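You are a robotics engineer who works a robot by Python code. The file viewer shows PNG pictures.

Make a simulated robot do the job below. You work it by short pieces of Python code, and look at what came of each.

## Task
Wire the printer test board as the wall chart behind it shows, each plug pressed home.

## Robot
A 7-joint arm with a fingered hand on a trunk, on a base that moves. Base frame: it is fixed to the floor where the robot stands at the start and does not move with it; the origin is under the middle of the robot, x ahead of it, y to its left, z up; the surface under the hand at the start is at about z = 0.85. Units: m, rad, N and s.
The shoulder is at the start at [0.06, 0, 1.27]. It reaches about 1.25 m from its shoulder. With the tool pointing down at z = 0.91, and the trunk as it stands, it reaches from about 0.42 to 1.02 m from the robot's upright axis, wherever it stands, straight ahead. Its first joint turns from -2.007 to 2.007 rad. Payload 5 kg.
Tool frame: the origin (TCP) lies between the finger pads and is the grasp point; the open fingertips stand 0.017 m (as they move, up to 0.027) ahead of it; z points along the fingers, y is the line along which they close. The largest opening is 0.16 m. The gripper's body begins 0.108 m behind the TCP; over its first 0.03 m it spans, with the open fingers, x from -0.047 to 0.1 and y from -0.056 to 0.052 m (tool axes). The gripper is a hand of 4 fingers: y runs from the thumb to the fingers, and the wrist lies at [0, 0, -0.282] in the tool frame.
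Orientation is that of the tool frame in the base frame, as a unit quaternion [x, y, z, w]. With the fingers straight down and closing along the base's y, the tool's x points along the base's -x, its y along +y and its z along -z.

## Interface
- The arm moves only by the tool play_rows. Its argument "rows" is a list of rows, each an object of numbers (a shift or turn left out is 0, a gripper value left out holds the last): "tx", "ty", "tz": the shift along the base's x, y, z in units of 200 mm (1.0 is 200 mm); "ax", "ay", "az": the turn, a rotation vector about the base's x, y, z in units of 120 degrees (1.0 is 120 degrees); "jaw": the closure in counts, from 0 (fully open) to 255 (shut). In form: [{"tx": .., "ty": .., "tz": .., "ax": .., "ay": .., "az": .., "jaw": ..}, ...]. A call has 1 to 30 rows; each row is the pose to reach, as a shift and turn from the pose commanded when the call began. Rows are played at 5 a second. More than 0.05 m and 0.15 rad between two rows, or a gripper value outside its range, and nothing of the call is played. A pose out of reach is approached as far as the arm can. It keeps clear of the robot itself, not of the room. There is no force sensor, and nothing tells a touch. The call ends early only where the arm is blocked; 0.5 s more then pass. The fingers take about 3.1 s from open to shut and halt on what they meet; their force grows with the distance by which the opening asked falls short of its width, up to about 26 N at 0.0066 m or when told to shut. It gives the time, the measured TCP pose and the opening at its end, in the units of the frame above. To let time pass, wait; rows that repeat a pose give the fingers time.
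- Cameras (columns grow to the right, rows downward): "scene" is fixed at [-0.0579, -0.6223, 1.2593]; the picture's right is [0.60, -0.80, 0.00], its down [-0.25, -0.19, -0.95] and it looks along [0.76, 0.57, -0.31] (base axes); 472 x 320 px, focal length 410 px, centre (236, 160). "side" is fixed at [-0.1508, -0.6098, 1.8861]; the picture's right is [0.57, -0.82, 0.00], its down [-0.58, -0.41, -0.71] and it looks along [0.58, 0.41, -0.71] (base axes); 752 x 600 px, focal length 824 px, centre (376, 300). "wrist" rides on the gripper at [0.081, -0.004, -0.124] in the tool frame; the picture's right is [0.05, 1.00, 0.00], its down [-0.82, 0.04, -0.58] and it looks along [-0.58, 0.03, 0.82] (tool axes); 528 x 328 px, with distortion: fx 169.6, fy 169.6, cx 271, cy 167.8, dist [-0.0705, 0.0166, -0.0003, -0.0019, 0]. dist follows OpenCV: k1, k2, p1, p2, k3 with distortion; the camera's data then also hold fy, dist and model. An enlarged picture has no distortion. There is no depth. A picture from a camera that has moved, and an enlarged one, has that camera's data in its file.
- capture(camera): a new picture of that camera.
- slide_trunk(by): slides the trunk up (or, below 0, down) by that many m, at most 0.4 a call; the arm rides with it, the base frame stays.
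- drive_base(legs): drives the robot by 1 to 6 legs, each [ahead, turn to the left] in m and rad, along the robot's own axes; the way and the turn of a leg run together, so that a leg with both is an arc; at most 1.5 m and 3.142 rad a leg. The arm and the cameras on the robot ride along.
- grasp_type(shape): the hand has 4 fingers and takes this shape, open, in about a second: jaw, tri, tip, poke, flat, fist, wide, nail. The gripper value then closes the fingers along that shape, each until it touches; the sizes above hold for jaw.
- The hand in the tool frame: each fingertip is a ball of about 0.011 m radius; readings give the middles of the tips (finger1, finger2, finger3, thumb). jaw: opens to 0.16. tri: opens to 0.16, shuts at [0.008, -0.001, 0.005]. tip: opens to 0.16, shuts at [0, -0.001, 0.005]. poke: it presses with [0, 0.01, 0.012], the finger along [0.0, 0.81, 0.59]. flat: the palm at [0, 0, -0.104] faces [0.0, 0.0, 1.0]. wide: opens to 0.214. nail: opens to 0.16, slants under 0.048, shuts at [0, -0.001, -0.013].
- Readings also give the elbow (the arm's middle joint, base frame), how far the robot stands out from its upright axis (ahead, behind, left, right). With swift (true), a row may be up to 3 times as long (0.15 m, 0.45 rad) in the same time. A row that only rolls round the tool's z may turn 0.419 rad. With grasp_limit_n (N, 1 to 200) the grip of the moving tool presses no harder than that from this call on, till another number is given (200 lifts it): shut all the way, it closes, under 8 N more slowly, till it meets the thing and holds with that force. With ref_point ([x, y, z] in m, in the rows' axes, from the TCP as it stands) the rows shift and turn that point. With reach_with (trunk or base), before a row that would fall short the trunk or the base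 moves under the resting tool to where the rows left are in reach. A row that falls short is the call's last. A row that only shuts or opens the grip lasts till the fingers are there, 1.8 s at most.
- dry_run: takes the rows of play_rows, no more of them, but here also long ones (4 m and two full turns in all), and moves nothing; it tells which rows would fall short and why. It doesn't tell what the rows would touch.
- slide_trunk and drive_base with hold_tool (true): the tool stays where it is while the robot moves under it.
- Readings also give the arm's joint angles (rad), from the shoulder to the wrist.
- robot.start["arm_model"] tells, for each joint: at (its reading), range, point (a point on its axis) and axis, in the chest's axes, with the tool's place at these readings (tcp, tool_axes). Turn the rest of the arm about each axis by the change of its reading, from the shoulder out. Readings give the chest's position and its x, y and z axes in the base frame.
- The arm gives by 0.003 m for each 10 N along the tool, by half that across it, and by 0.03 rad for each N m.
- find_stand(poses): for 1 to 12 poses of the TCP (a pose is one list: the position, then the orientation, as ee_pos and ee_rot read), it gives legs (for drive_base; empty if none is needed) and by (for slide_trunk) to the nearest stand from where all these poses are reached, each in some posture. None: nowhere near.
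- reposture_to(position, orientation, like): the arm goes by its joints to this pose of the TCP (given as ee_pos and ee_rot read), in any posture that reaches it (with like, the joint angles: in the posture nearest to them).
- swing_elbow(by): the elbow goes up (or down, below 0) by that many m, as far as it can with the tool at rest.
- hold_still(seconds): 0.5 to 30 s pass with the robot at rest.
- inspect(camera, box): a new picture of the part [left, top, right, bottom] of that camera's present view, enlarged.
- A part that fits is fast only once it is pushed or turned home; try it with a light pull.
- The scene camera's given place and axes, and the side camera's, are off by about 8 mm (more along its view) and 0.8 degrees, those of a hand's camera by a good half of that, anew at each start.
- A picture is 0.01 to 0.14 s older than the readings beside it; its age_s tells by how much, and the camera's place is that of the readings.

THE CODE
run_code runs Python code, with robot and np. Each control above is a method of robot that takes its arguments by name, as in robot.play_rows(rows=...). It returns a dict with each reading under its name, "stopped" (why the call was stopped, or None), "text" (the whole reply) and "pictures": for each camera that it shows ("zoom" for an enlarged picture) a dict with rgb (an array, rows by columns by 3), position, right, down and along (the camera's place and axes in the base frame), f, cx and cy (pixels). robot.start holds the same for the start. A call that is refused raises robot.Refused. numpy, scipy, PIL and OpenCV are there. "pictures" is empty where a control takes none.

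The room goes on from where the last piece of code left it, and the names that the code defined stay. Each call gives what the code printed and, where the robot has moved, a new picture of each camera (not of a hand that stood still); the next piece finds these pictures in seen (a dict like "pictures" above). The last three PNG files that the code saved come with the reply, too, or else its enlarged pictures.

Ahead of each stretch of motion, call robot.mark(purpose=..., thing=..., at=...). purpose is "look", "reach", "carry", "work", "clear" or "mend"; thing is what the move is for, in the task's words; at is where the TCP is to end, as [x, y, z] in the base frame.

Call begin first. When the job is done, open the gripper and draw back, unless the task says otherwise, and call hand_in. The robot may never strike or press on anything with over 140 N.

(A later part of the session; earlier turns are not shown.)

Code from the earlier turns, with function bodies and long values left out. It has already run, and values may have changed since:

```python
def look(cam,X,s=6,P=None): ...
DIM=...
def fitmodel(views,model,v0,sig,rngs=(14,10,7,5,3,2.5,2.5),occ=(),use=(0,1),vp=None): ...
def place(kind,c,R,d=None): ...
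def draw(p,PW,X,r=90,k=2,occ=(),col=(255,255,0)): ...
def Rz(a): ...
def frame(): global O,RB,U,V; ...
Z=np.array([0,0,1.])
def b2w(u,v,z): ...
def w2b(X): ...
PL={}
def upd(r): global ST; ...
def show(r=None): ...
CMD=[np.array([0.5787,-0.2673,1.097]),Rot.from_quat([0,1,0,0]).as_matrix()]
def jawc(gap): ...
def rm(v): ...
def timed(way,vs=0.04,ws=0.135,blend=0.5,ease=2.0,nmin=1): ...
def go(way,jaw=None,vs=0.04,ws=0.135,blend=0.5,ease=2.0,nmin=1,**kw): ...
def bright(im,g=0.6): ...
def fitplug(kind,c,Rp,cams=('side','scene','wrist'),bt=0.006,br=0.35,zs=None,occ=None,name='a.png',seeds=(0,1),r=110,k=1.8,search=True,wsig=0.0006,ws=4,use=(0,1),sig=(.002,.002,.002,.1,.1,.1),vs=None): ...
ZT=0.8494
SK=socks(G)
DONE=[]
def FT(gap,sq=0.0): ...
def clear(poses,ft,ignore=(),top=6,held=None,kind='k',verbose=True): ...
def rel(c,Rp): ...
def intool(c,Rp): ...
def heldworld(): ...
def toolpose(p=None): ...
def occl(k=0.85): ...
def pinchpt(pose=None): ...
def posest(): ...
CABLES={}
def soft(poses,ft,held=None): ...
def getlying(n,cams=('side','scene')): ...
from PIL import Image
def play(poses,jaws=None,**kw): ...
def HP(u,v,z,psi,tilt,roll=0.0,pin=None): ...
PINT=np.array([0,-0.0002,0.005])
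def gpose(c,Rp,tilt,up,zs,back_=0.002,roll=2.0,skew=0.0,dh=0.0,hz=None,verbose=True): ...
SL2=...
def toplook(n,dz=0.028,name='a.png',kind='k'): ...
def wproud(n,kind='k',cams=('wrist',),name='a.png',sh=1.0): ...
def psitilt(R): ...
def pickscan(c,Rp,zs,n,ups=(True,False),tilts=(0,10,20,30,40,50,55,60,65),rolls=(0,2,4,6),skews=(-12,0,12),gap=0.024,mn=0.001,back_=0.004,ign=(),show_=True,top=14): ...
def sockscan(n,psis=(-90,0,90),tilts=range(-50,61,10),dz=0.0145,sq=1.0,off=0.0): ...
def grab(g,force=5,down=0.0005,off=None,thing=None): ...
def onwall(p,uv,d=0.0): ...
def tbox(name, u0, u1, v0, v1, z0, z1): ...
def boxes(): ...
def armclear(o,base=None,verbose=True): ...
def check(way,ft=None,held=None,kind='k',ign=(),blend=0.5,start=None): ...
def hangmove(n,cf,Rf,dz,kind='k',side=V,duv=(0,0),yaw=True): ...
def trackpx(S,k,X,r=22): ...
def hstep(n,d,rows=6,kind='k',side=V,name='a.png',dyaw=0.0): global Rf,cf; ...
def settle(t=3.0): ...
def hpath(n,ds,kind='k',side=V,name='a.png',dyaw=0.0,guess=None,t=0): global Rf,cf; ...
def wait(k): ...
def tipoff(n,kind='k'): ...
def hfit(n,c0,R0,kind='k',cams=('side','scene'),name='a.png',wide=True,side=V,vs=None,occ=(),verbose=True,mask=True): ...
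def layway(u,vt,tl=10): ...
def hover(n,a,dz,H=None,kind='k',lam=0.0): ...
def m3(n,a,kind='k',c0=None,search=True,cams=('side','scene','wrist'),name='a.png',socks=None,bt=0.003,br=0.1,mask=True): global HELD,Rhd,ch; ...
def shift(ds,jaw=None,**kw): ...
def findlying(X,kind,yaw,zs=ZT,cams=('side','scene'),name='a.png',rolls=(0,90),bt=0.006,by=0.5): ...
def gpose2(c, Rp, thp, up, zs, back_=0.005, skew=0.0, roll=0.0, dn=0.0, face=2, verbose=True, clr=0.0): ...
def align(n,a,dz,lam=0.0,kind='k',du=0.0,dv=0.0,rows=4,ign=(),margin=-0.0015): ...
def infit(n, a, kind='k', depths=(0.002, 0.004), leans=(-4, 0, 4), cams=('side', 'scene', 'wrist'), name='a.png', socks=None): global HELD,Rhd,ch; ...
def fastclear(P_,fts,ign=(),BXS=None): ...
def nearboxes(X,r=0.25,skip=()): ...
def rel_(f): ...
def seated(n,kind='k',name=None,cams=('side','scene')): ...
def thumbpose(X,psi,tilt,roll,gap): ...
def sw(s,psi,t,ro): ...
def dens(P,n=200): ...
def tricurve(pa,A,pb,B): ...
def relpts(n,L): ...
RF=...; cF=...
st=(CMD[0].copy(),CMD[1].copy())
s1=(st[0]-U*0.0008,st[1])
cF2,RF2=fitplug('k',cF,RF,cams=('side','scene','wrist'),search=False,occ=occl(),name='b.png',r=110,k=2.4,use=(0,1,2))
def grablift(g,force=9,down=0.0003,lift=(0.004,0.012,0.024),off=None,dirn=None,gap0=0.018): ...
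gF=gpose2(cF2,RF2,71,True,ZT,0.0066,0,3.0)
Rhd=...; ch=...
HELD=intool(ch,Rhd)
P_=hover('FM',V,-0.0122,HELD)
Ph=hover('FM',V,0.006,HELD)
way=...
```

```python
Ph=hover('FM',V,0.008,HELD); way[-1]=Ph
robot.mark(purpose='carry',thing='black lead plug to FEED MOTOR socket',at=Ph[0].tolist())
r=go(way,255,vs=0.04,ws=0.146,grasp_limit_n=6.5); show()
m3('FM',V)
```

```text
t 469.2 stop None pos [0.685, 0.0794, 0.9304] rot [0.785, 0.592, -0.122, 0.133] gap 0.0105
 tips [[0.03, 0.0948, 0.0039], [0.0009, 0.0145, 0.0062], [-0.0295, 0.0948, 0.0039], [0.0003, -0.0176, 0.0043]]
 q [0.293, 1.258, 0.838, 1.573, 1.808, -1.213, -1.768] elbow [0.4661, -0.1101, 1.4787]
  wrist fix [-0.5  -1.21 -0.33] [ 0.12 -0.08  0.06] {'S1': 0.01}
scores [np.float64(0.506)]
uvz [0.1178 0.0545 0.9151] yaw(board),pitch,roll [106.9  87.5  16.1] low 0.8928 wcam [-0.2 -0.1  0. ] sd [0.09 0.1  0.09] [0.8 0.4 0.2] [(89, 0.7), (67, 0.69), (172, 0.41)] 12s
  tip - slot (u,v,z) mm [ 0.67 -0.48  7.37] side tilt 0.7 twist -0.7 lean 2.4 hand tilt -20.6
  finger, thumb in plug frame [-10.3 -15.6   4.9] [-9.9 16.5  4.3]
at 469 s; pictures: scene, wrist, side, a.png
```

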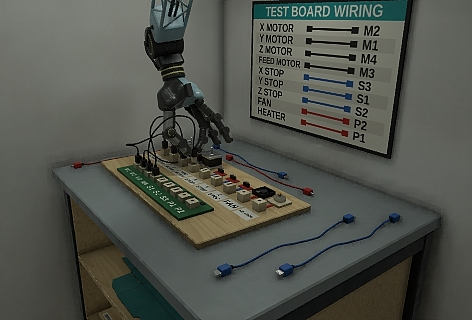

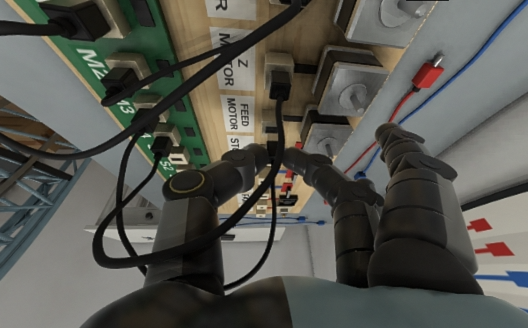

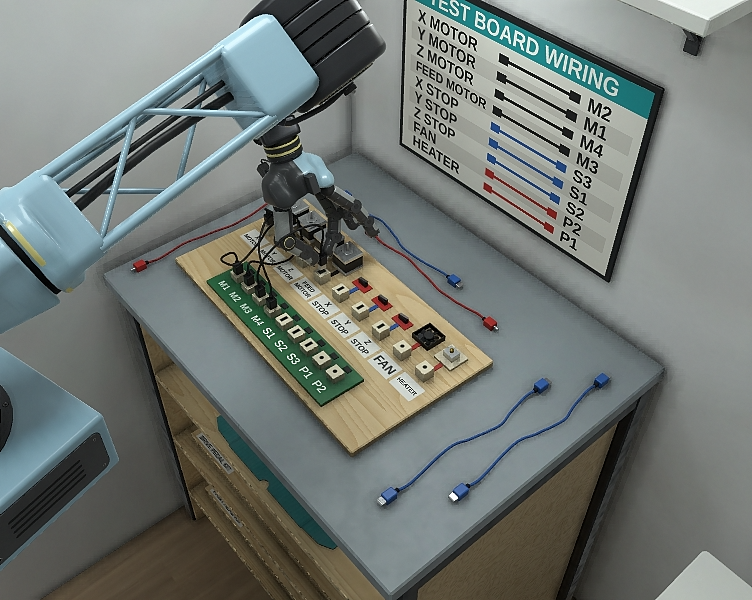

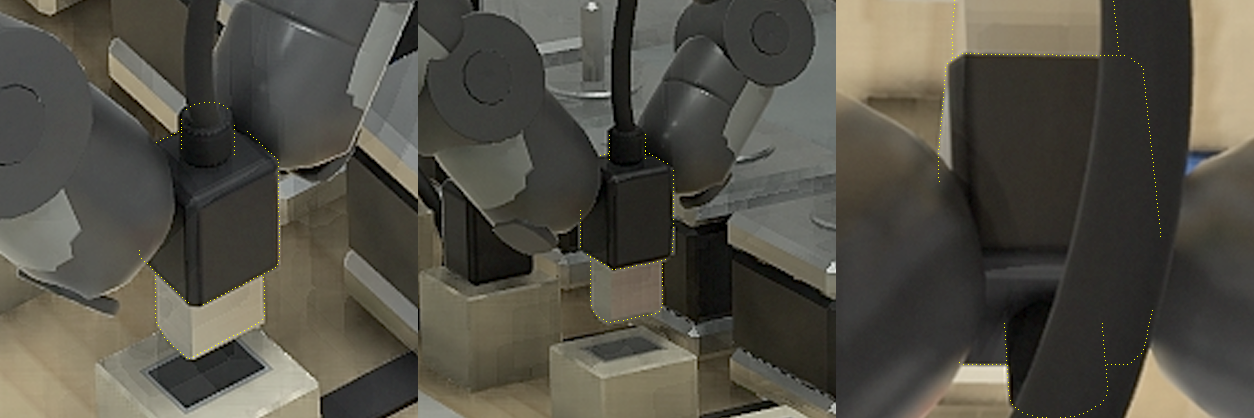

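```python
robot.mark(purpose='carry',thing='black lead plug into FEED MOTOR socket',at=(CMD[0]-Z*0.01).tolist())
align('FM',V,0.0015,0.0)
m3('FM',V,search=False,cams=('side','scene'))
```

```text
clearance mm: idle/motorZM 11.0@3, fingerDIP/shaftFM 12.5@3, idleDIP/shaftZM 12.8@3, fingermid/shaftFM 13.2@3 of 4
  wrist fix [-0.72 -0.76  0.04] [ 0.1  -0.1   0.01] {'YS': 0.01}
uvz [0.1175 0.0563 0.9109] yaw(board),pitch,roll [ -45.3   89.2 -134.9] low 0.8886 wcam [0. 0. 0.] sd [0.3  0.26 0.29] [1.4 0.7 0.5] [(93, 0.86), (66, 0.79)] 1s
  tip - slot (u,v,z) mm [0.85 0.16 3.12] side tilt -0.6 twist 0.4 lean -0.6 hand tilt -23.0
  finger, thumb in plug frame [-10.  -16.1   5.1] [-9.8 16.   4.2]
at 470 s; pictures: scene, wrist, side, a.png
```

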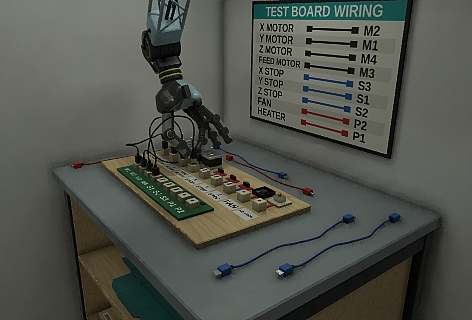

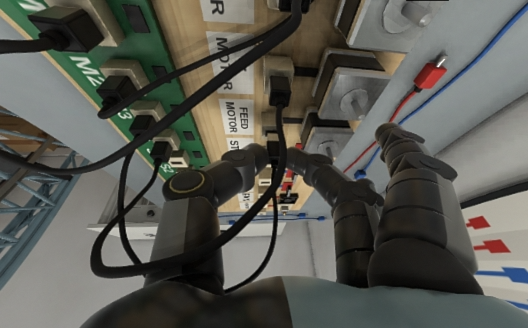

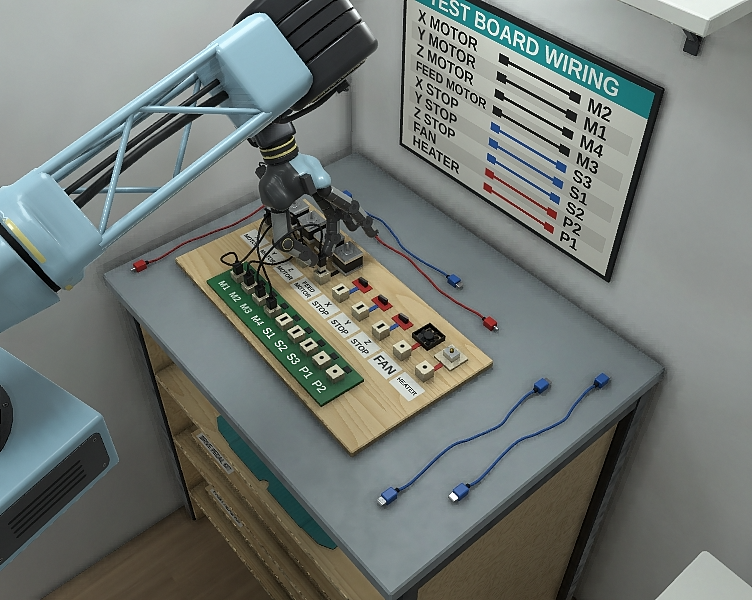

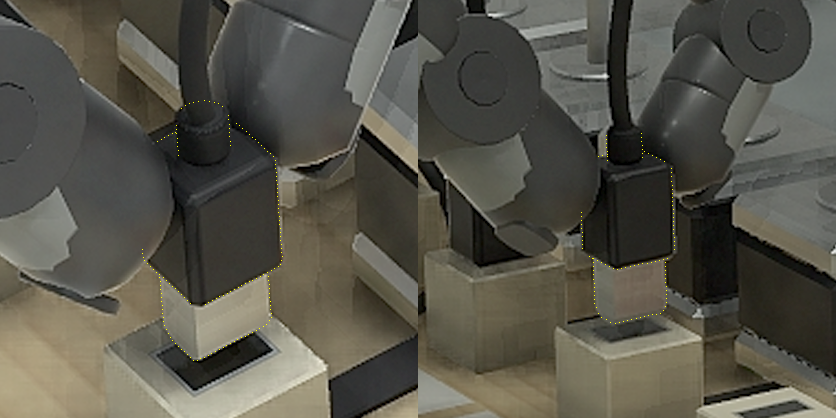

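```python
r=shift([(-0.8,-0.1,-1.0),(-0.9,-0.1,-2.6),(-0.9,-0.1,-4.4),(-0.9,-0.1,-6.0),(-0.9,-0.1,-7.0)]); show()
ch=ch-Z*0.006
infit('FM',V,depths=(0.001,0.003),leans=(-4,0,4),cams=('side','scene'))
```

```text
t 471.5 stop None pos [0.6846, 0.0823, 0.9188] rot [0.785, 0.586, -0.133, 0.148] gap 0.0105
 tips [[0.03, 0.0948, 0.0039], [0.0009, 0.0145, 0.0062], [-0.0295, 0.0948, 0.0039], [0.0003, -0.0176, 0.0043]]
 q [0.26, 1.276, 0.815, 1.552, 1.796, -1.23, -1.74] elbow [0.4707, -0.0941, 1.4676]
  tip - slot (u,v,z) mm [ 0.08  0.11 -2.05] side tilt -1.4 twist 0.1 lean 0.9 hand tilt -23.0
   [(62, 0.82), (42, 0.71)] [80, 80, 79, 79, 79, 78]
  finger, thumb in plug frame [ -9.  -16.5   5.7] [-9.4 15.6  4.9]
at 471 s; pictures: scene, wrist, side, a.png
```

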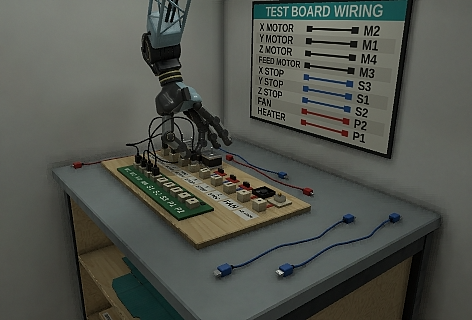

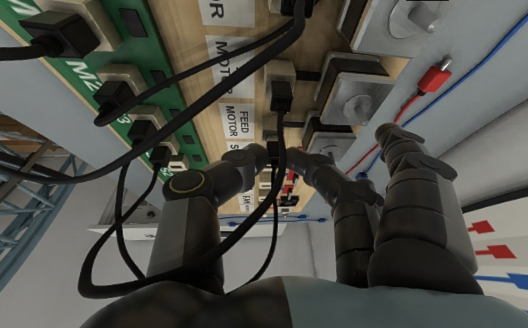

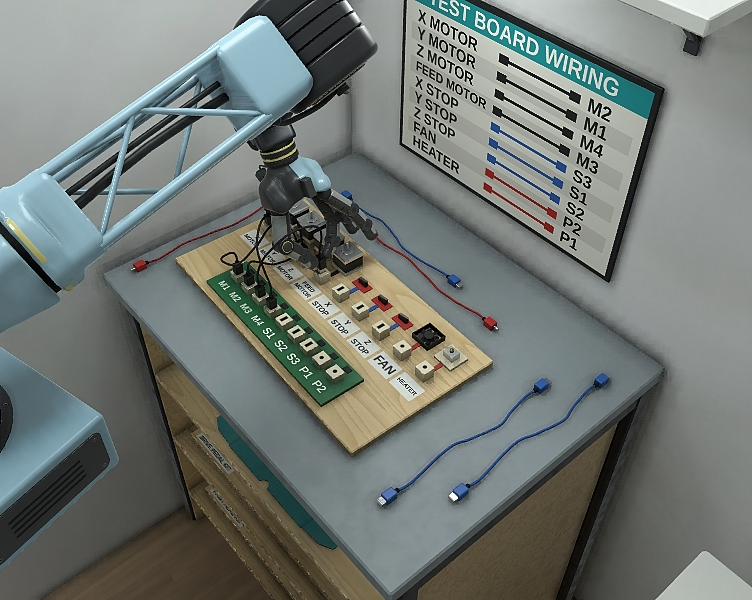

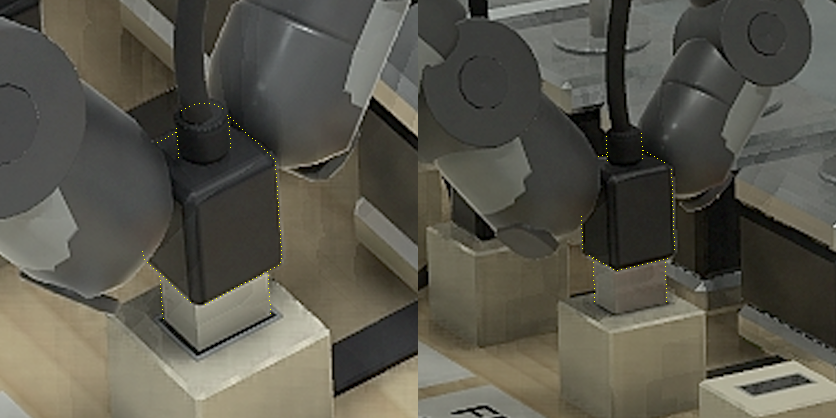

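```python
robot.mark(purpose='work',thing='press black plug into FEED MOTOR socket',at=(CMD[0]-Z*0.014).tolist())
r=shift([(0.2,-0.3,-1),(0.4,-0.7,-2.5),(0.5,-1.1,-4.3),(0.6,-1.5,-6.2),(0.6,-1.8,-8),(0.6,-1.9,-9)],255,grasp_limit_n=15); show()
infit('FM',V,depths=(0.006,0.008),leans=(-4,0,4),cams=('side','scene'))
clear([toolpose()],np.array(ST['fingertips']),top=5)
```

```text
t 472.8 stop None pos [0.6847, 0.0809, 0.9127] rot [0.785, 0.587, -0.133, 0.149] gap 0.0115
 tips [[0.03, 0.0948, 0.0039], [0.0009, 0.0145, 0.0062], [-0.0301, 0.0952, 0.0054], [0.0, -0.0169, 0.0022]]
 q [0.26, 1.285, 0.81, 1.546, 1.789, -1.225, -1.74] elbow [0.4709, -0.0945, 1.4605]
  tip - slot (u,v,z) mm [ 0.01 -0.17 -7.33] side tilt 0.8 twist 0.2 lean -0.3 hand tilt -23.0
   [(56, 0.86), (42, 0.74)] [79, 79, 78, 77, 77, 77]
  finger, thumb in plug frame [ -7.9 -15.7   4.2] [-9.  16.   3.8]
  clearance mm: idle/motorZM 5.1@0, fingerDIP/motorFM 6.6@0, finger/motorFM 7.3@0, fingerDIP/shaftFM 7.6@0, fingermid/shaftFM 9.1@0 of 1
at 473 s; pictures: scene, wrist, side, a.png
```

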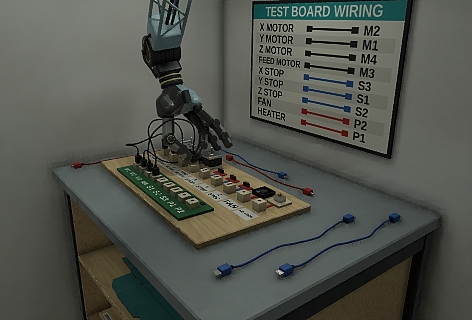

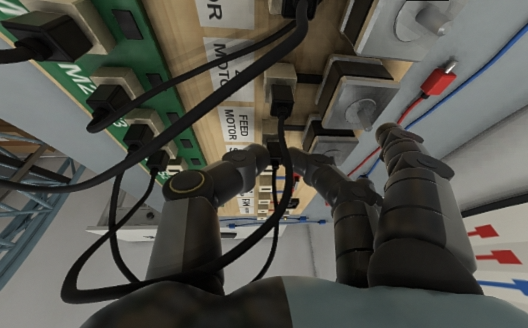

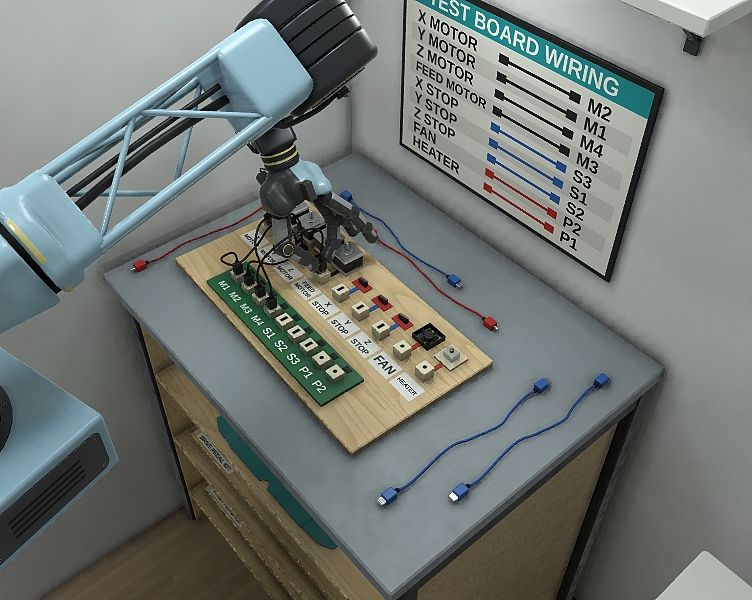

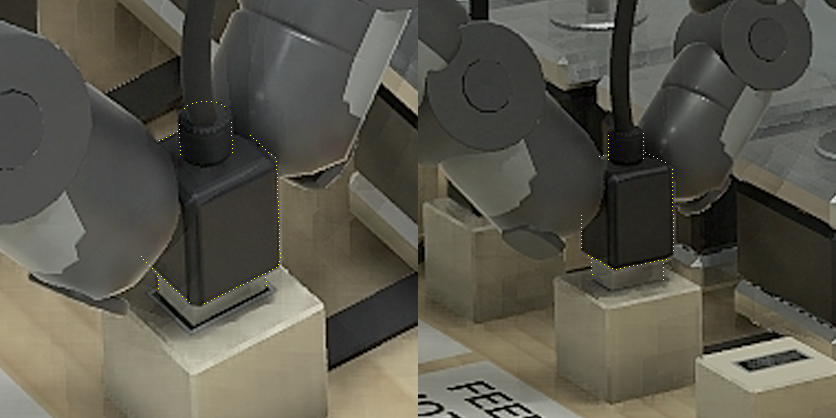

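```python
r=shift([(0,-0.1,-1.3),(-0.1,-0.2,-3.2),(-0.2,-0.3,-5.2),(-0.2,-0.4,-7),(-0.2,-0.4,-8.3),(-0.2,-0.4,-8.8)],255,grasp_limit_n=20); show()
infit('FM',V,depths=(0.010,0.012),leans=(-2,0,2),cams=('side','scene'))
clear([toolpose()],np.array(ST['fingertips']),top=5); h,im=seated('FM')
```

```text
t 474.2 stop None pos [0.6835, 0.0807, 0.9082] rot [0.784, 0.587, -0.135, 0.15] gap 0.0123
 tips [[0.03, 0.0948, 0.0039], [-0.0003, 0.0151, 0.0052], [-0.0301, 0.0952, 0.0054], [0.0, -0.0169, 0.0022]]
 q [0.253, 1.295, 0.805, 1.538, 1.787, -1.227, -1.738] elbow [0.476, -0.0911, 1.4555]
  tip - slot (u,v,z) mm [  0.06  -0.16 -12.46] side tilt 0.4 twist 0.1 lean -0.5 hand tilt -23.0
   [(59, 0.8), (39, 0.82)] [79, 79, 78, 77, 76, 76]
  finger, thumb in plug frame [ -9.9 -15.7   3.9] [-9.9 16.4  4.2]
  clearance mm: idle/motorZM 1.6@0, fingerDIP/motorFM 3.6@0, finger/motorFM 5.0@0, idle/shaftZM 5.2@0, idleDIP/motorZM 6.0@0 of 1
  FM   proud -0.2 mm, foot off [ 0.2 -0.1], top leans u 0.2 v 0.6 deg [(52, 0.94), (39, 0.9)]
at 474 s; pictures: scene, wrist, side, a.png
```

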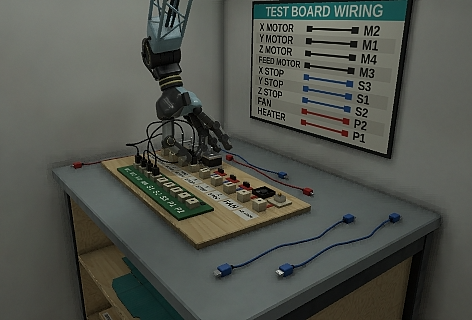

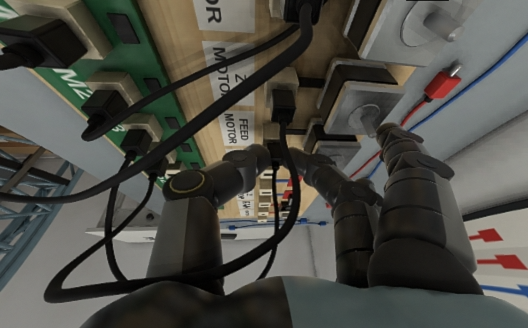

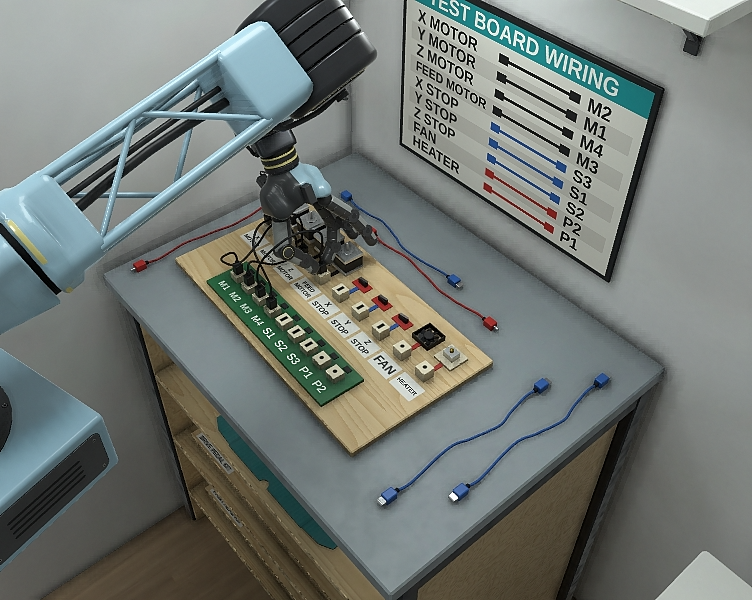

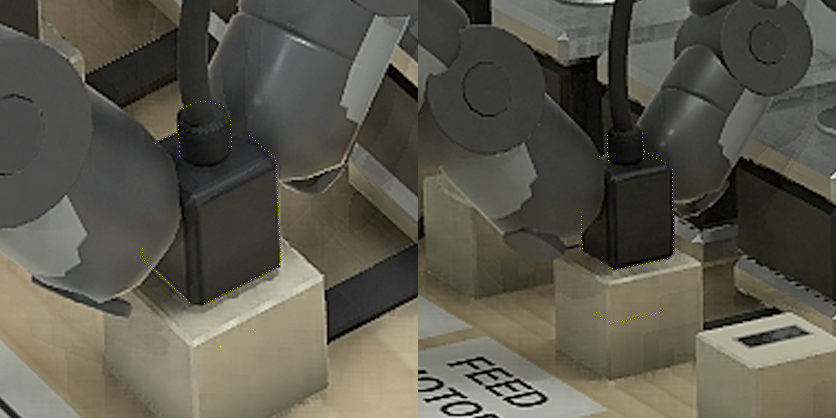

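```python
robot.mark(purpose='work',thing='light pull on the FEED MOTOR plug',at=(CMD[0]+Z*0.007).tolist())
p1,R0=CMD[0].copy(),CMD[1].copy()
play([(p1+Z*0.0085*f+V*0.001*min(1,f*1.5),R0) for f in(0.33,0.55,0.8,1)],255,grasp_limit_n=2); show()
h,im=seated('FM'); Image.fromarray(im).save('a.png')
if h<0.0005: DONE.append('FM')
for n in ('S1','S2','S3','P1','P2','XS','YS','ZS','FAN','HEAT'): sockscan(n,(-90,90),range(-60,61,10),dz=0.016)
print(PL.keys())
```

```text
t 475.4 stop None pos [0.6837, 0.082, 0.9095] rot [0.785, 0.586, -0.137, 0.148] gap 0.0119
 tips [[0.0295, 0.1042, -0.0008], [0.0007, 0.0158, 0.0059], [-0.0295, 0.1048, -0.0006], [-0.0011, -0.0174, 0.0037]]
 q [0.255, 1.29, 0.806, 1.543, 1.791, -1.229, -1.738] elbow [0.4739, -0.0937, 1.4578]
  FM   proud -0.2 mm, foot off [ 0.  -0.3], top leans u 0.4 v 0.6 deg [(51, 0.88), (40, 0.93)]
S1 -90  -60:-3(camera/sockP2) -50:14 -40:13 -30:13 -20:13 -10:14 0:15 10:14 20:13 30:13 40:13 50:11 60:2
S1 90  -60:-3(camera/plugM1) -50:-1(camera/stubM1) -40:5 -30:8 -20:9 -10:11 0:12 10:11 20:9 30:8 40:5 50:2 60:-0(idle/sockXS)
S2 -90  -60:12 -50:14 -40:13 -30:13 -20:13 -10:14 0:15 10:14 20:13 30:13 40:13 50:14 60:2
S2 90  -60:-15(camera/plugM1) -50:-9(camera/stubM1) -40:-1(idle/sockXS) -30:-1(idle/sockXS) -20:1(idle/sockXS) -10:4 0:9 10:4 20:1(idle/sockYS) 30:-1(idle/sockYS) 40:-1(idle/sockYS) 50:-1(idle/sockYS) 60:-1(idle/sockYS)
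S3 -90  -60:12 -50:14 -40:13 -30:13 -20:13 -10:14 0:15 10:14 20:13 30:13 40:13 50:14 60:2
S3 90  -60:-15(camera/plugM2) -50:-9(camera/stubM2) -40:-1(idle/sockYS) -30:-1(idle/sockYS) -20:1 -10:5 0:9 10:4 20:1(idle/sockZS) 30:-1(idle/sockZS) 40:0(idle/sockZS) 50:2 60:1(idle/board)
P1 -90  -60:13 -50:14 -40:13 -30:13 -20:13 -10:14 0:15 10:14 20:13 30:13 40:13 50:14 60:2
P1 90  -60:-15(camera/plugM3) -50:-9(camera/stubM3) -40:8 -30:7 -20:6 -10:8 0:12 10:10 20:7 30:4 40:2 50:0(idle/sockZS) 60:-1(idle/sockZS)
P2 -90  -60:15 -50:14 -40:13 -30:13 -20:13 -10:14 0:15 10:14 20:13 30:13 40:13 50:14 60:15
P2 90  -60:-15(camera/plugM4) -50:-9(camera/stubM4) -40:-1(idle/sockZS) -30:-1(idle/sockZS) -20:1(idle/sockZS) -10:4 0:9 10:4 20:1(idle/sockFAN) 30:-1(idle/sockFAN) 40:-1(idle/sockFAN) 50:-1(idle/sockFAN) 60:-1(idle/sockFAN)
XS -90  -60:-9(camera/sockFAN) -50:-2(idle/pcb) -40:-1(idle/sockS2) -30:-1(idle/sockS2) -20:1(idle/sockS2) -10:3 0:3 10:3 20:1(idle/sockM4) 30:-1(idle/sockM4) 40:-1(idle/sockM4) 50:-2(idle/pcb) 60:-6(idle/pcb)
XS 90  -60:-23(camera/plugYM) -50:-19(camera/stubYM) -40:-9(idleDIP/motorFM) -30:-6(idleDIP/motorFM) -20:-0(idle/motorFM) -10:3 0:6 10:8 20:11 30:12 40:8 50:4 60:1(idle/board)
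YS -90  -60:-9(camera/sockHEA) -50:-5(idle/icS3) -40:-1(idle/sockS3) -30:-1(idle/sockS3) -20:1 -10:5 0:9 10:4 20:1(idle/sockS2) 30:-1(idle/sockS2) 40:-1(idle/icS2) 50:-5(idle/icS2) 60:-8(idle/icS2)
YS 90  -60:-23(camera/plugZM) -50:-19(camera/stubZM) -40:8 -30:12 -20:17 -10:18 0:18 10:18 20:17 30:12 40:8 50:4 60:1(idle/board)
ZS -90  -60:-6(idle/pcb) -50:-3(idle/icP2) -40:-1(idle/sockP2) -30:-1(idle/sockP2) -20:1(idle/sockP2) -10:4 0:9 10:4 20:1(idle/sockS3) 30:-1(idle/sockS3) 40:0(idle/sockS3) 50:-2(idle/pcb) 60:-6(idle/pcb)
ZS 90  -60:-23(camera/plugFM) -50:-19(camera/stubFM) -40:8 -30:12 -20:17 -10:18 0:18 10:17 20:14 30:12 40:8 50:4 60:-1(idleDIP/fan)
FAN -90  -60:-4(idle/pcb) -50:1(idle/pcb) -40:6 -30:11 -20:16 -10:13 0:9 10:4 20:1(idle/sockP2) 30:-1(idle/sockP2) 40:-1(idle/icP2) 50:-5(idle/icP2) 60:-7(idle/icP2)
FAN 90  -60:-9(camera/sockXS) -50:4 -40:8 -30:11 -20:14 -10:18 0:21 10:18 20:14 30:11 40:6 50:3 60:-2(idle/heater)
HEAT -90  -60:1(idle/board) -50:4 -40:8 -30:12 -20:17 -10:18 0:18 10:18 20:15 30:12 40:8 50:4 60:1(idle/board)
HEAT 90  -60:-9(camera/sockYS) -50:4 -40:8 -30:12 -20:13 -10:15 0:16 10:15 20:13 30:12 40:8 50:4 60:1(idle/board)
dict_keys(['K1a', 'K1b', 'K2a', 'K2b', 'K3a', 'K4b', 'B1a', 'B1b', 'B2a', 'B2b', 'B3a', 'B3b', 'R1a', 'R1b', 'R2a', 'R2b', 'K3b', 'K4a'])
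at 475 s; pictures: scene, wrist, side, a.png
```

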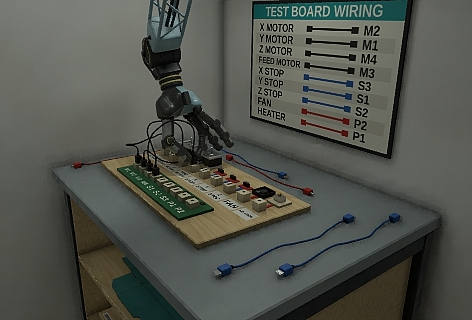

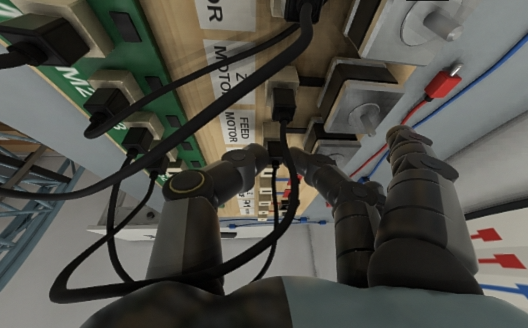

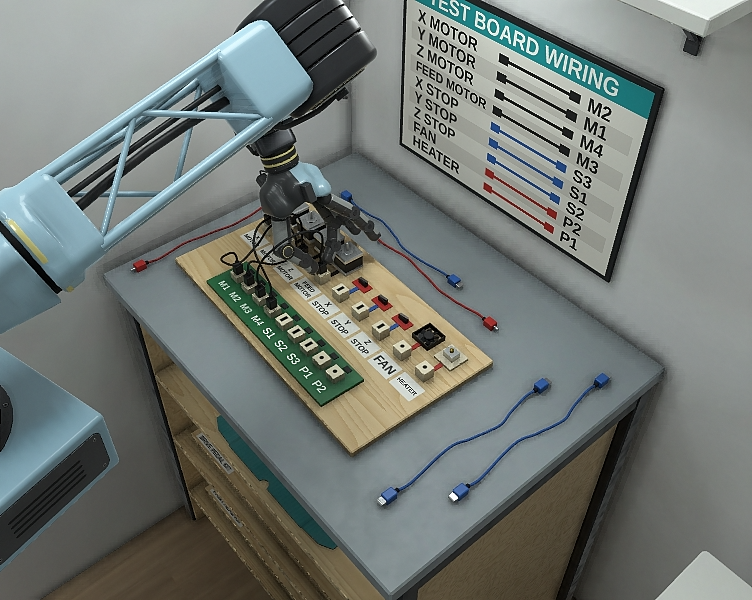

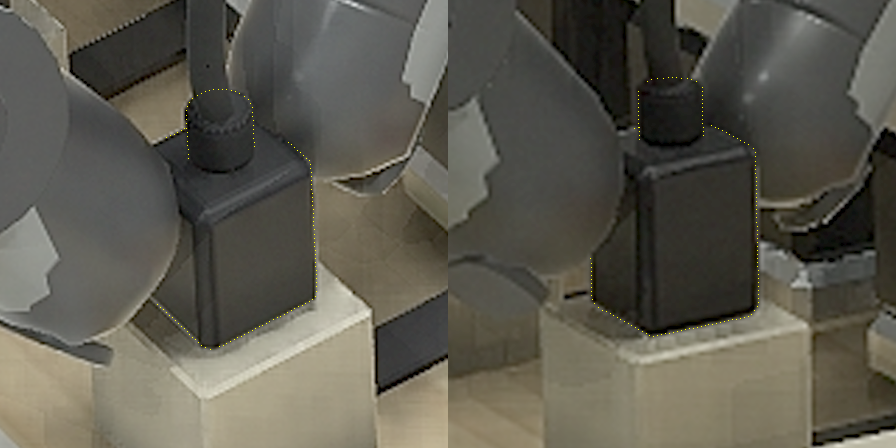

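```python
LY={}
for n in ('B1a','B1b','B2a','B2b','B3a','B3b','R1a','R1b','R2a','R2b'):
    v=PL[n]; LY[n]=(v[:3].copy(),Rz(v[3])); c,R=LY[n]
    for up in (True,False):
        best=[]
        for t in (20,30,35,40,45,50,55,60,65,70):
            o=[x for x in pickscan(c,R,ZT,n,ups=(up,),tilts=(t,),rolls=(0,1,2,3,4,6,8),skews=(0,),show_=False,back_=0.005)]
            ok=[x for x in o if x[5][0]>0.0005]
            if ok: x=min(ok,key=lambda x:x[4]); best.append('%d:r%d/%.1f'%(t,x[2],x[4]*1e3))
            else: x=max(o,key=lambda x:x[5][0]); best.append('%d:x%.0f%s'%(t,x[5][0]*1e3,'('+x[5][1]+')' if t in(30,50) else ''))
        print(n,'up' if up else 'dn',' '.join(best))
```

```text
B1a up 20:r2/15.6 30:r6/17.9 35:r6/17.9 40:r8/18.8 45:r8/18.6 50:x-2(idle/board) 55:x-5 60:x-8 65:x-11 70:x-15
B1a dn 20:r1/15.4 30:r1/15.4 35:r0/15.3 40:r0/15.0 45:r0/14.5 50:r1/14.6 55:r3/15.1 60:x-8 65:x-23 70:x-38
B1b up 20:r1/15.4 30:r1/15.4 35:r0/15.3 40:r0/15.0 45:r0/14.5 50:r0/14.2 55:r2/14.5 60:r4/15.1 65:r6/15.6 70:r8/16.0
B1b dn 20:r2/15.6 30:r6/17.9 35:r6/17.9 40:r8/18.8 45:r8/18.6 50:x-2(idle/board) 55:x-5 60:x-8 65:x-23 70:x-38
B2a up 20:r1/15.4 30:r1/15.4 35:r0/15.3 40:r1/15.2 45:r2/15.4 50:r4/16.1 55:r6/16.7 60:r6/16.2 65:r8/16.7 70:r8/16.0
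B2a dn 20:r1/15.4 30:r1/15.4 35:r0/15.3 40:r0/15.0 45:r0/14.5 50:r0/14.2 55:r0/13.7 60:x-8 65:x-23 70:x-38
B2b up 20:r1/15.4 30:r1/15.4 35:r0/15.3 40:r0/15.0 45:r0/14.5 50:r0/14.2 55:r0/13.7 60:r0/13.1 65:r0/12.5 70:r0/11.9
B2b dn 20:r1/15.4 30:r1/15.4 35:r0/15.3 40:r1/15.2 45:r2/15.4 50:r4/16.1 55:r6/16.7 60:x-8 65:x-23 70:x-38
B3a up 20:x-9 30:x-10(idle/backwall) 35:x-10 40:x-11 45:x-11 50:x-11(idle/backwall) 55:x-12 60:x-12 65:x-12 70:x-12
B3a dn 20:x-9 30:x-11(idle/motorYM) 35:x-12 40:x-12 45:x-12 50:x-12(idle/motorYM) 55:x-13 60:x-13 65:x-23 70:x-38
B3b up 20:r2/15.6 30:r6/17.9 35:r6/17.9 40:r8/18.8 45:r8/18.6 50:x-2(idle/board) 55:x-5 60:x-8 65:x-11 70:x-15
B3b dn 20:x-5 30:x-6(idle/backwall) 35:x-6 40:x-7 45:x-7 50:x-7(idle/backwall) 55:x-7 60:x-8 65:x-23 70:x-38
R1a up 20:r1/15.4 30:r1/15.4 35:r0/15.3 40:r1/15.2 45:x-1 50:x-3(thumbDIP/board) 55:x-3 60:x-3 65:x-6 70:x-7
R1a dn 20:x-14 30:x-18(idle/motorFM) 35:x-18 40:x-22 45:x-27 50:x-30(idle/motorFM) 55:x-30 60:x-30 65:x-30 70:x-38
R1b up 20:r8/18.7 30:x-1(idle/fan) 35:x-4 40:x-8 45:x-11 50:x-14(idle/fan) 55:x-17 60:x-18 65:x-21 70:x-25
R1b dn 20:r1/15.4 30:r1/15.4 35:r0/15.3 40:r1/15.2 45:r2/15.4 50:r4/16.1 55:r6/16.7 60:x-8 65:x-23 70:x-38
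R2a up 20:x-85 30:x-86(idle/leftwall) 35:x-86 40:x-87 45:x-87 50:x-87(idle/leftwall) 55:x-87 60:x-88 65:x-88 70:x-87
R2a dn 20:x-29 30:x-29(thumbPIP/leftwall) 35:x-29 40:x-29 45:x-29 50:x-29(thumbPIP/leftwall) 55:x-29 60:x-29 65:x-29 70:x-38
R2b up 20:x-35 30:x-36(thumbPIP/leftwall) 35:x-36 40:x-36 45:x-36 50:x-36(thumbPIP/leftwall) 55:x-36 60:x-36 65:x-36 70:x-36
R2b dn 20:x-92 30:x-93(idle/leftwall) 35:x-93 40:x-93 45:x-94 50:x-94(idle/leftwall) 55:x-94 60:x-94 65:x-94 70:x-94
at 475 s; pictures: none, as the robot has not moved
```

```python
print(SL2)
def dimfit(names,kind):
    out=[]
    for n in names:
        c,R=LY[n]; vs=[look(cm,c,6) for cm in ('side','scene')]; d0=DIM[kind].copy()
        def m(w):
            DIM[kind]=d0+np.r_[w[3:9],0,0,0]; P=place(kind,np.r_[c[:2]+w[:2],ZT+DIM[kind][2]/2+w[9]],Rz(w[2])@R); DIM[kind]=d0; return P
        w,sd,inl=fitmodel(vs,m,np.zeros(10),[.003,.003,.05,.0005,.001,.001,.001,.001,.001,.0002],(5,4,3,2.5,2.5),occ=[],use=(0,1,2))
        print(n,((d0[:6]+w[3:9])*1e3).round(2),(sd[3:9]*1e3).round(2),(w[:2]*1e3).round(1),inl); out.append(np.hstack([bright(draw(p,m(w),c,110,2.2,[]),0.7) for p in vs]))
    return out
o=dimfit(['B1a','B2a','B1b'],'b')+dimfit(['R1b','R2a'],'r')
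Image.fromarray(np.vstack(o[:2])).save('a.png'); Image.fromarray(np.vstack(o[3:])).save('b.png')
```

```text
{'k': {2: (0.0087, 0.0082), 1: (0.0123, 0.0118)}, 'b': {2: (0.0055, 0.0047), 1: (0.013, 0.0116)}, 'r': {2: (0.0065, 0.0055), 1: (0.0065, 0.0055)}}
B1a [19.95 14.78 13.81  8.91 11.52  4.66] [0.16 0.15 0.2  0.19 0.26 0.4 ] [-0.1 -0.1] [(126, 0.95), (103, 0.92)]
B2a [19.89 14.84 13.82  8.96 11.52  4.62] [0.18 0.13 0.19 0.21 0.23 0.38] [-0. -0.] [(125, 0.96), (98, 0.96)]
B1b [19.77 14.78 13.65  8.89 11.61  4.62] [0.2  0.15 0.2  0.33 0.43 0.64] [0.1 0. ] [(112, 0.96), (71, 0.97)]
R1b [19.9  14.94 13.59 11.    4.42  4.2 ] [0.18 0.2  0.21 1.   0.29 1.  ] [-0.1 -0. ] [(100, 0.85), (63, 0.92)]
R2a [19.75 14.9  13.76 10.99  4.19  4.2 ] [0.17 0.35 0.25 1.   0.28 1.  ] [-0.2 -0.3] [(98, 0.85), (63, 0.97)]
at 475 s; pictures: a.png, b.png
```

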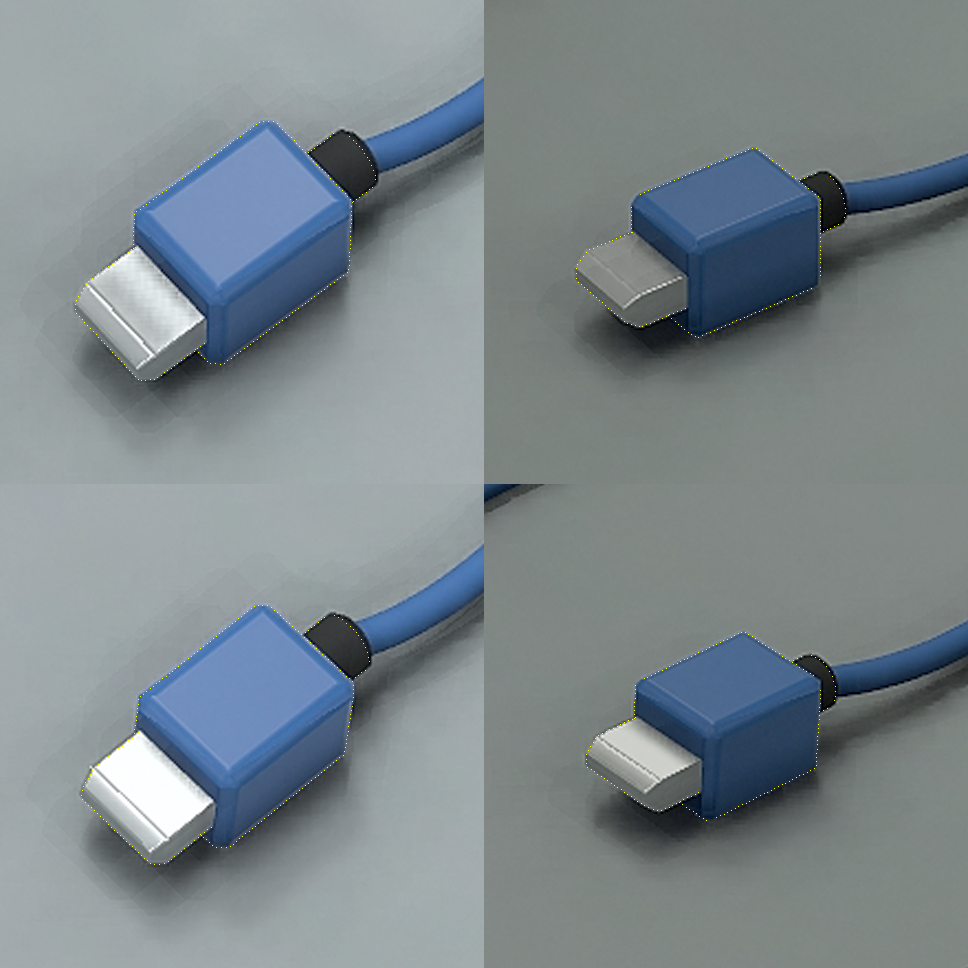

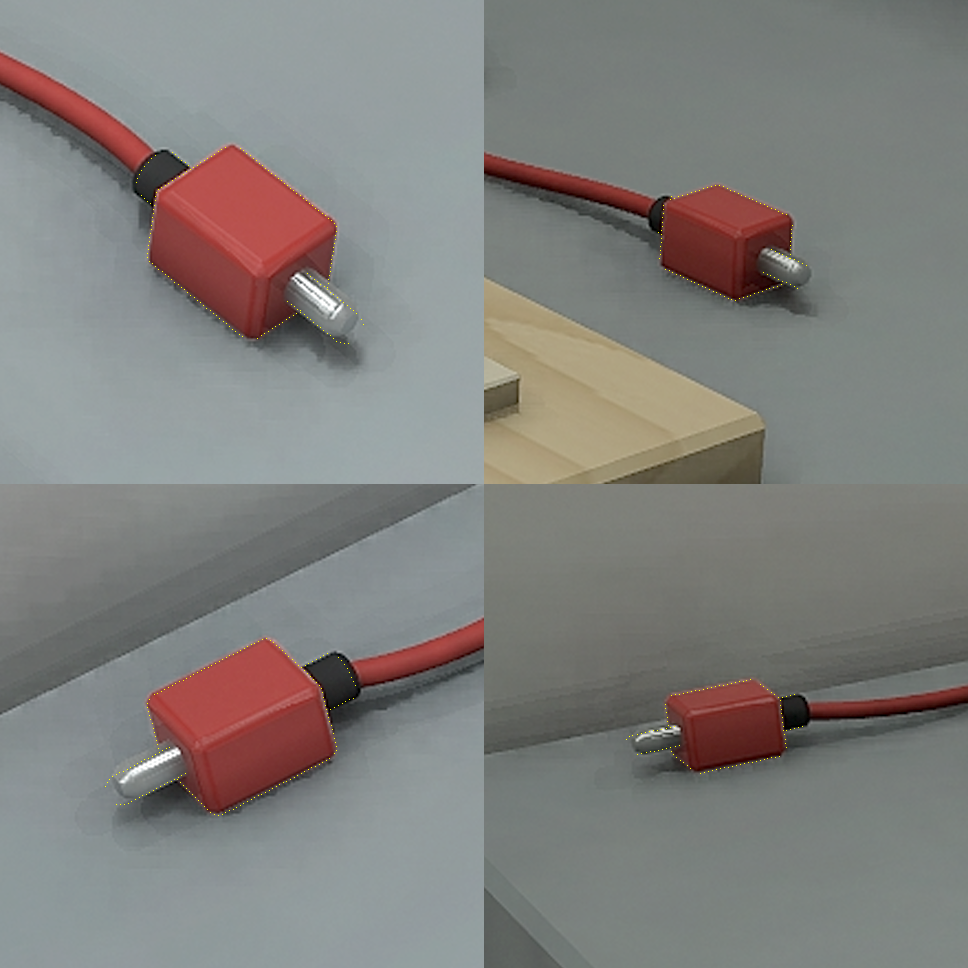

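```python
DIM['b'][:6]=[0.020,0.0148,0.0138,0.009,0.01155,0.00465]; DIM['r'][:6]=[0.020,0.0149,0.01375,0.011,0.0044,0.0044]
CABLES['K4']=dens([b2w(0,0.072,0.912),b2w(0,0.06,0.96),b2w(0.02,0.035,1.0),b2w(0.06,0.03,1.015),b2w(0.10,0.04,0.985),b2w(0.117,0.056,0.94),b2w(0.117,0.056,0.912)],60)
def flat(n):
    c,R=getlying(n); yaw=np.arctan2(R[1,0],R[0,0]); return np.r_[c[:2],ZT+0.0069],Rz(yaw)
cB,RB1=flat('B1a')
for t,ro in ((45,0),(50,0.7),(52,1.5)):
    g=gpose(cB,RB1,t,False,ZT,0.005,ro); clear([g],FT(0.026),top=4,ignore=[('finger','table'),('thumb','table'),('','lyingB1a')]); clear([g],FT(0.0095,0.65),top=2,ignore=[('finger','table'),('thumb','table'),('','lyingB1a')])
    H=(g[1].T@(cB-g[0]),g[1].T@RB1); P_=hover('S1',-V,-0.009,H,'b'); print('   at S1',np.round(psitilt(P_[1]),1),((P_[0]+P_[1]@PINT-SK['S1'])@RB*1e3).round(1)); clear([P_],FT(0.0095,1),top=4); soft([P_],FT(0.0095,1))
gB=gpose(cB,RB1,50,False,ZT,0.005,0.7); pre=(gB[0]+Z*0.022,gB[1])
uu,vv,zz=w2b(pinchpt(CMD))
way=[HP(uu,vv+0.006,0.96,92,-20,4,PINT),HP(uu+0.005,vv+0.008,1.045,88,-16,3,PINT),HP(0.10,-0.06,1.06,65,-18,2,PINT),HP(0.0,-0.28,0.99,18,-40,1,PINT),HP(-0.06,-0.35,0.925,2,-49,1,PINT),pre]
print(check(way,FT(0.022)))
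```

```text
uvz [-0.0611 -0.3564  0.8563] yaw(board),pitch,roll [-178.2   -0.2   -0. ] low 0.8494 wcam [0. 0. 0.] sd [0.1  0.08 0.13] [0.5 0.4 0.4] [(117, 0.96), (97, 0.91)] 1s
  pinch 14.5 mm over surface, 7.6 over plug axis; lowest {'finger': np.float64(-0.0), 'thumb': np.float64(0.0), 'idle': np.float64(-4.4)} thetap 45
  clearance mm: idle/table 1.6@0, idleDIP/table 7.2@0, idlePIP/lyingB2a 15.6@0, idle/lyingB2a 17.7@0 of 1
  clearance mm: idle/table -12.4@0, idleDIP/table 0.9@0 of 1
   at S1 [90. 45. -0.] [-0.  -7.6 15. ]
  clearance mm: fingernail/sockS1 2.9@0, thumb/sockS1 4.5@0, idle/board 4.6@0, finger/sockS1 4.6@0 of 1
  cables: []
  pinch 14.4 mm over surface, 7.5 over plug axis; lowest {'finger': np.float64(0.7), 'thumb': np.float64(-0.0), 'idle': np.float64(-5.9)} thetap 50
  clearance mm: idle/table -0.3@0, idleDIP/table 4.2@0, idlePIP/lyingB2a 10.7@0, idle/lyingB2a 13.7@0 of 1
  clearance mm: idle/table -13.5@0, idleDIP/table -1.8@0 of 1
   at S1 [89.3 40.  -0. ] [ 0.  -7.5 15. ]
  clearance mm: fingernail/sockS1 2.8@0, finger/sockS1 4.6@0, thumb/sockS1 4.6@0, idle/sockYS 5.2@0 of 1
  cables: []
  pinch 14.6 mm over surface, 7.7 over plug axis; lowest {'finger': np.float64(1.3), 'thumb': np.float64(0.0), 'idle': np.float64(-5.2)} thetap 52
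  clearance mm: idle/table 0.1@0, idleDIP/table 4.1@0, idlePIP/lyingB2a 9.4@0, idle/lyingB2a 12.6@0 of 1
  clearance mm: idle/table -12.7@0, idleDIP/table -1.8@0 of 1
   at S1 [88.5 38.  -0. ] [-0.  -7.7 15. ]
  clearance mm: fingernail/sockS1 2.9@0, idle/sockYS 3.9@0, finger/sockS1 4.5@0, thumb/sockS1 4.6@0 of 1
  cables: []
  pinch 14.4 mm over surface, 7.5 over plug axis; lowest {'finger': np.float64(0.7), 'thumb': np.float64(-0.0), 'idle': np.float64(-5.9)} thetap 50
  clearance mm: thumb/plugFM 3.8@0, finger/plugFM 4.7@0, fingerDIP/shaftFM 4.7@0, finger/motorFM 6.2@0, fingermid/shaftFM 6.4@0, finger/shaftFM 6.9@0 of 110
  cables: ['K3 thumbmid -13@12', 'K4 thumb 7@8']
  sim end [ 0.89  1.33  0.58  1.55  2.44 -1.44 -1.23] err 0.0000 margin j5 0.42 maxstep 0.04 elbow Vt -0.28..0.02
  arm clearance mm: fore/shelf 74@12, wristj/leftwall 126@0, wristj/bracketL 134@7 of 34
  dry 17 rows: every row is in reach
(0.0038, 0.0742, True)
at 475 s; pictures: scene, wrist, side, 1835_zoom.png, 1836_zoom.png
```

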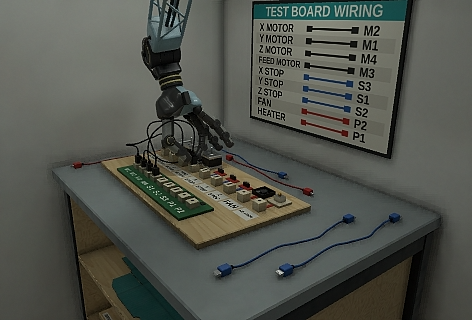

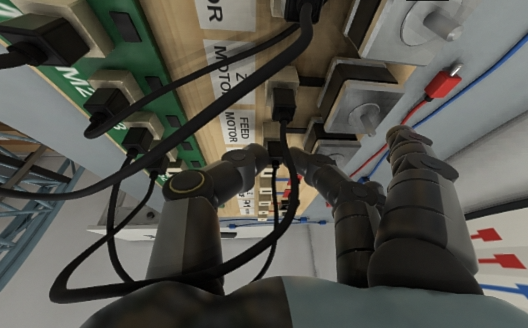

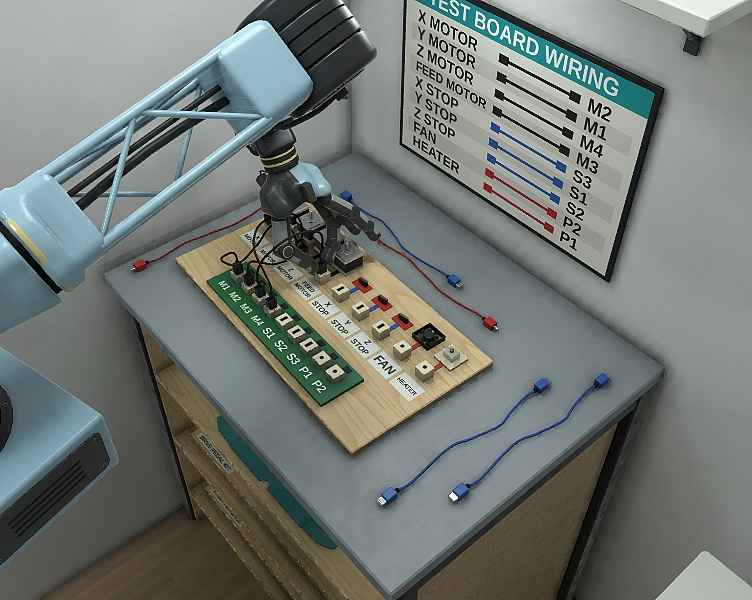

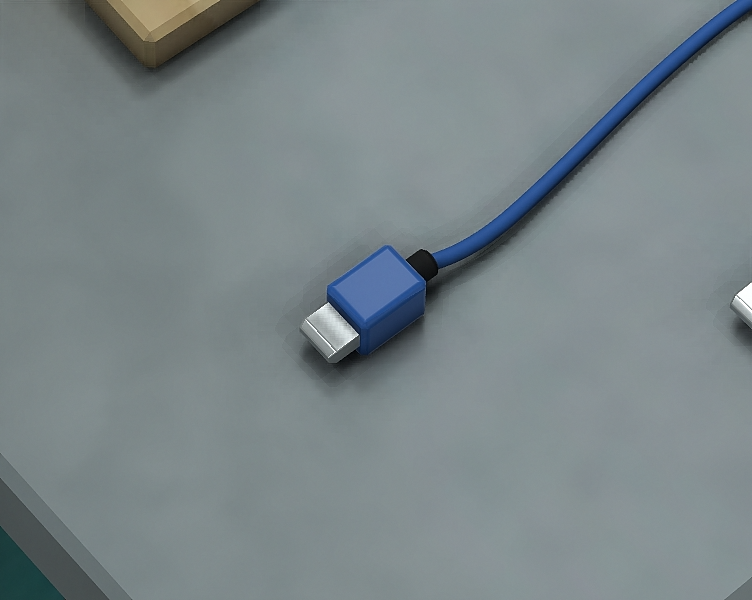

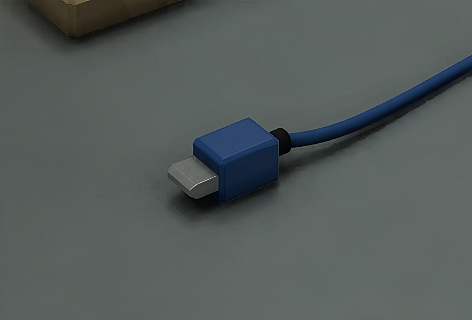

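```python
H=(gB[1].T@(cB-gB[0]),gB[1].T@RB1); P_=hover('S1',V,-0.009,H,'b'); print('   at S1',np.round(psitilt(P_[1]),1)); clear([P_],FT(0.0095,1),top=4); soft([P_],FT(0.0095,1))
robot.mark(purpose='clear',thing='FEED MOTOR plug',at=way[1][0].tolist())
st=(CMD[0].copy(),CMD[1].copy())
play([st,(st[0]+Z*0.0015,st[1])],jawc(0.022),grasp_limit_n=20)
robot.mark(purpose='reach',thing='near plug of the first blue lead',at=gB[0].tolist())
ps=timed([tuple(CMD)]+way,0.035,0.12); n=len(ps)
r=play(ps,[jawc(0.022)]*4+[jawc(0.027)]*(n-4)); show()
for n in ('M3','M4','FM','ZM','YM','XM','M1','M2'): seated(n)
cB2,RB2=fitplug('b',cB,RB1,cams=('side','scene','wrist'),search=False,occ=occl(),name='b.png',r=110,k=2.4,use=(0,1,2))
```

```text
at S1 [-90.7  40.   -0. ]
  clearance mm: fingernail/sockS1 2.8@0, finger/sockS1 4.6@0, thumb/sockS1 4.6@0, thumb/plugM4 9.8@0 of 1
  cables: ['K3 palm -5@0']
t 481.5 stop None pos [0.3992, -0.2678, 0.8889] rot [0.898, -0.127, -0.418, -0.052] gap 0.0271
 tips [[0.0297, 0.1251, -0.0155], [-0.0001, 0.0239, 0.005], [-0.0294, 0.1237, -0.0151], [-0.0003, -0.0264, 0.0049]]
 q [0.901, 1.337, 0.59, 1.546, 2.429, -1.44, -1.227] elbow [0.3177, -0.372, 1.4306]
  M3   proud -0.1 mm, foot off [ 0.1 -0.2], top leans u -1.0 v -1.3 deg [(77, 0.94), (41, 0.85)]
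  M4   proud -0.2 mm, foot off [-0.1 -0. ], top leans u -0.0 v 0.2 deg [(80, 0.53), (55, 0.93)]
  FM   proud -0.1 mm, foot off [-0.1 -0.2], top leans u -0.4 v -1.0 deg [(74, 0.26), (51, 0.98)]
  ZM   proud 0.2 mm, foot off [-0.1  0. ], top leans u -0.2 v -0.6 deg [(74, 0.04), (51, 0.84)]
  YM   proud -0.2 mm, foot off [ 0.3 -0. ], top leans u 1.5 v 3.9 deg [(73, 0.26), (48, 0.88)]
  XM   proud 0.5 mm, foot off [-0.2  0.1], top leans u -1.5 v 1.1 deg [(72, 0.46), (44, 1.0)]
  M1   proud -0.2 mm, foot off [ 0.  -0.1], top leans u -0.5 v 0.2 deg [(76, 0.33), (38, 1.0)]
  M2   proud -0.3 mm, foot off [ 0.  -0.2], top leans u 0.4 v 0.3 deg [(77, 0.26), (40, 0.97)]
uvz [-0.0611 -0.3564  0.8564] yaw(board),pitch,roll [-178.3    0.     0.5] low 0.8494 wcam [-1.2 -0.6 -0.4] sd [0.11 0.08 0.14] [0.6 0.4 0.3] [(123, 0.84), (103, 0.8), (100, 0.74)] 2s
at 481 s; pictures: scene, wrist, side, b.png
```

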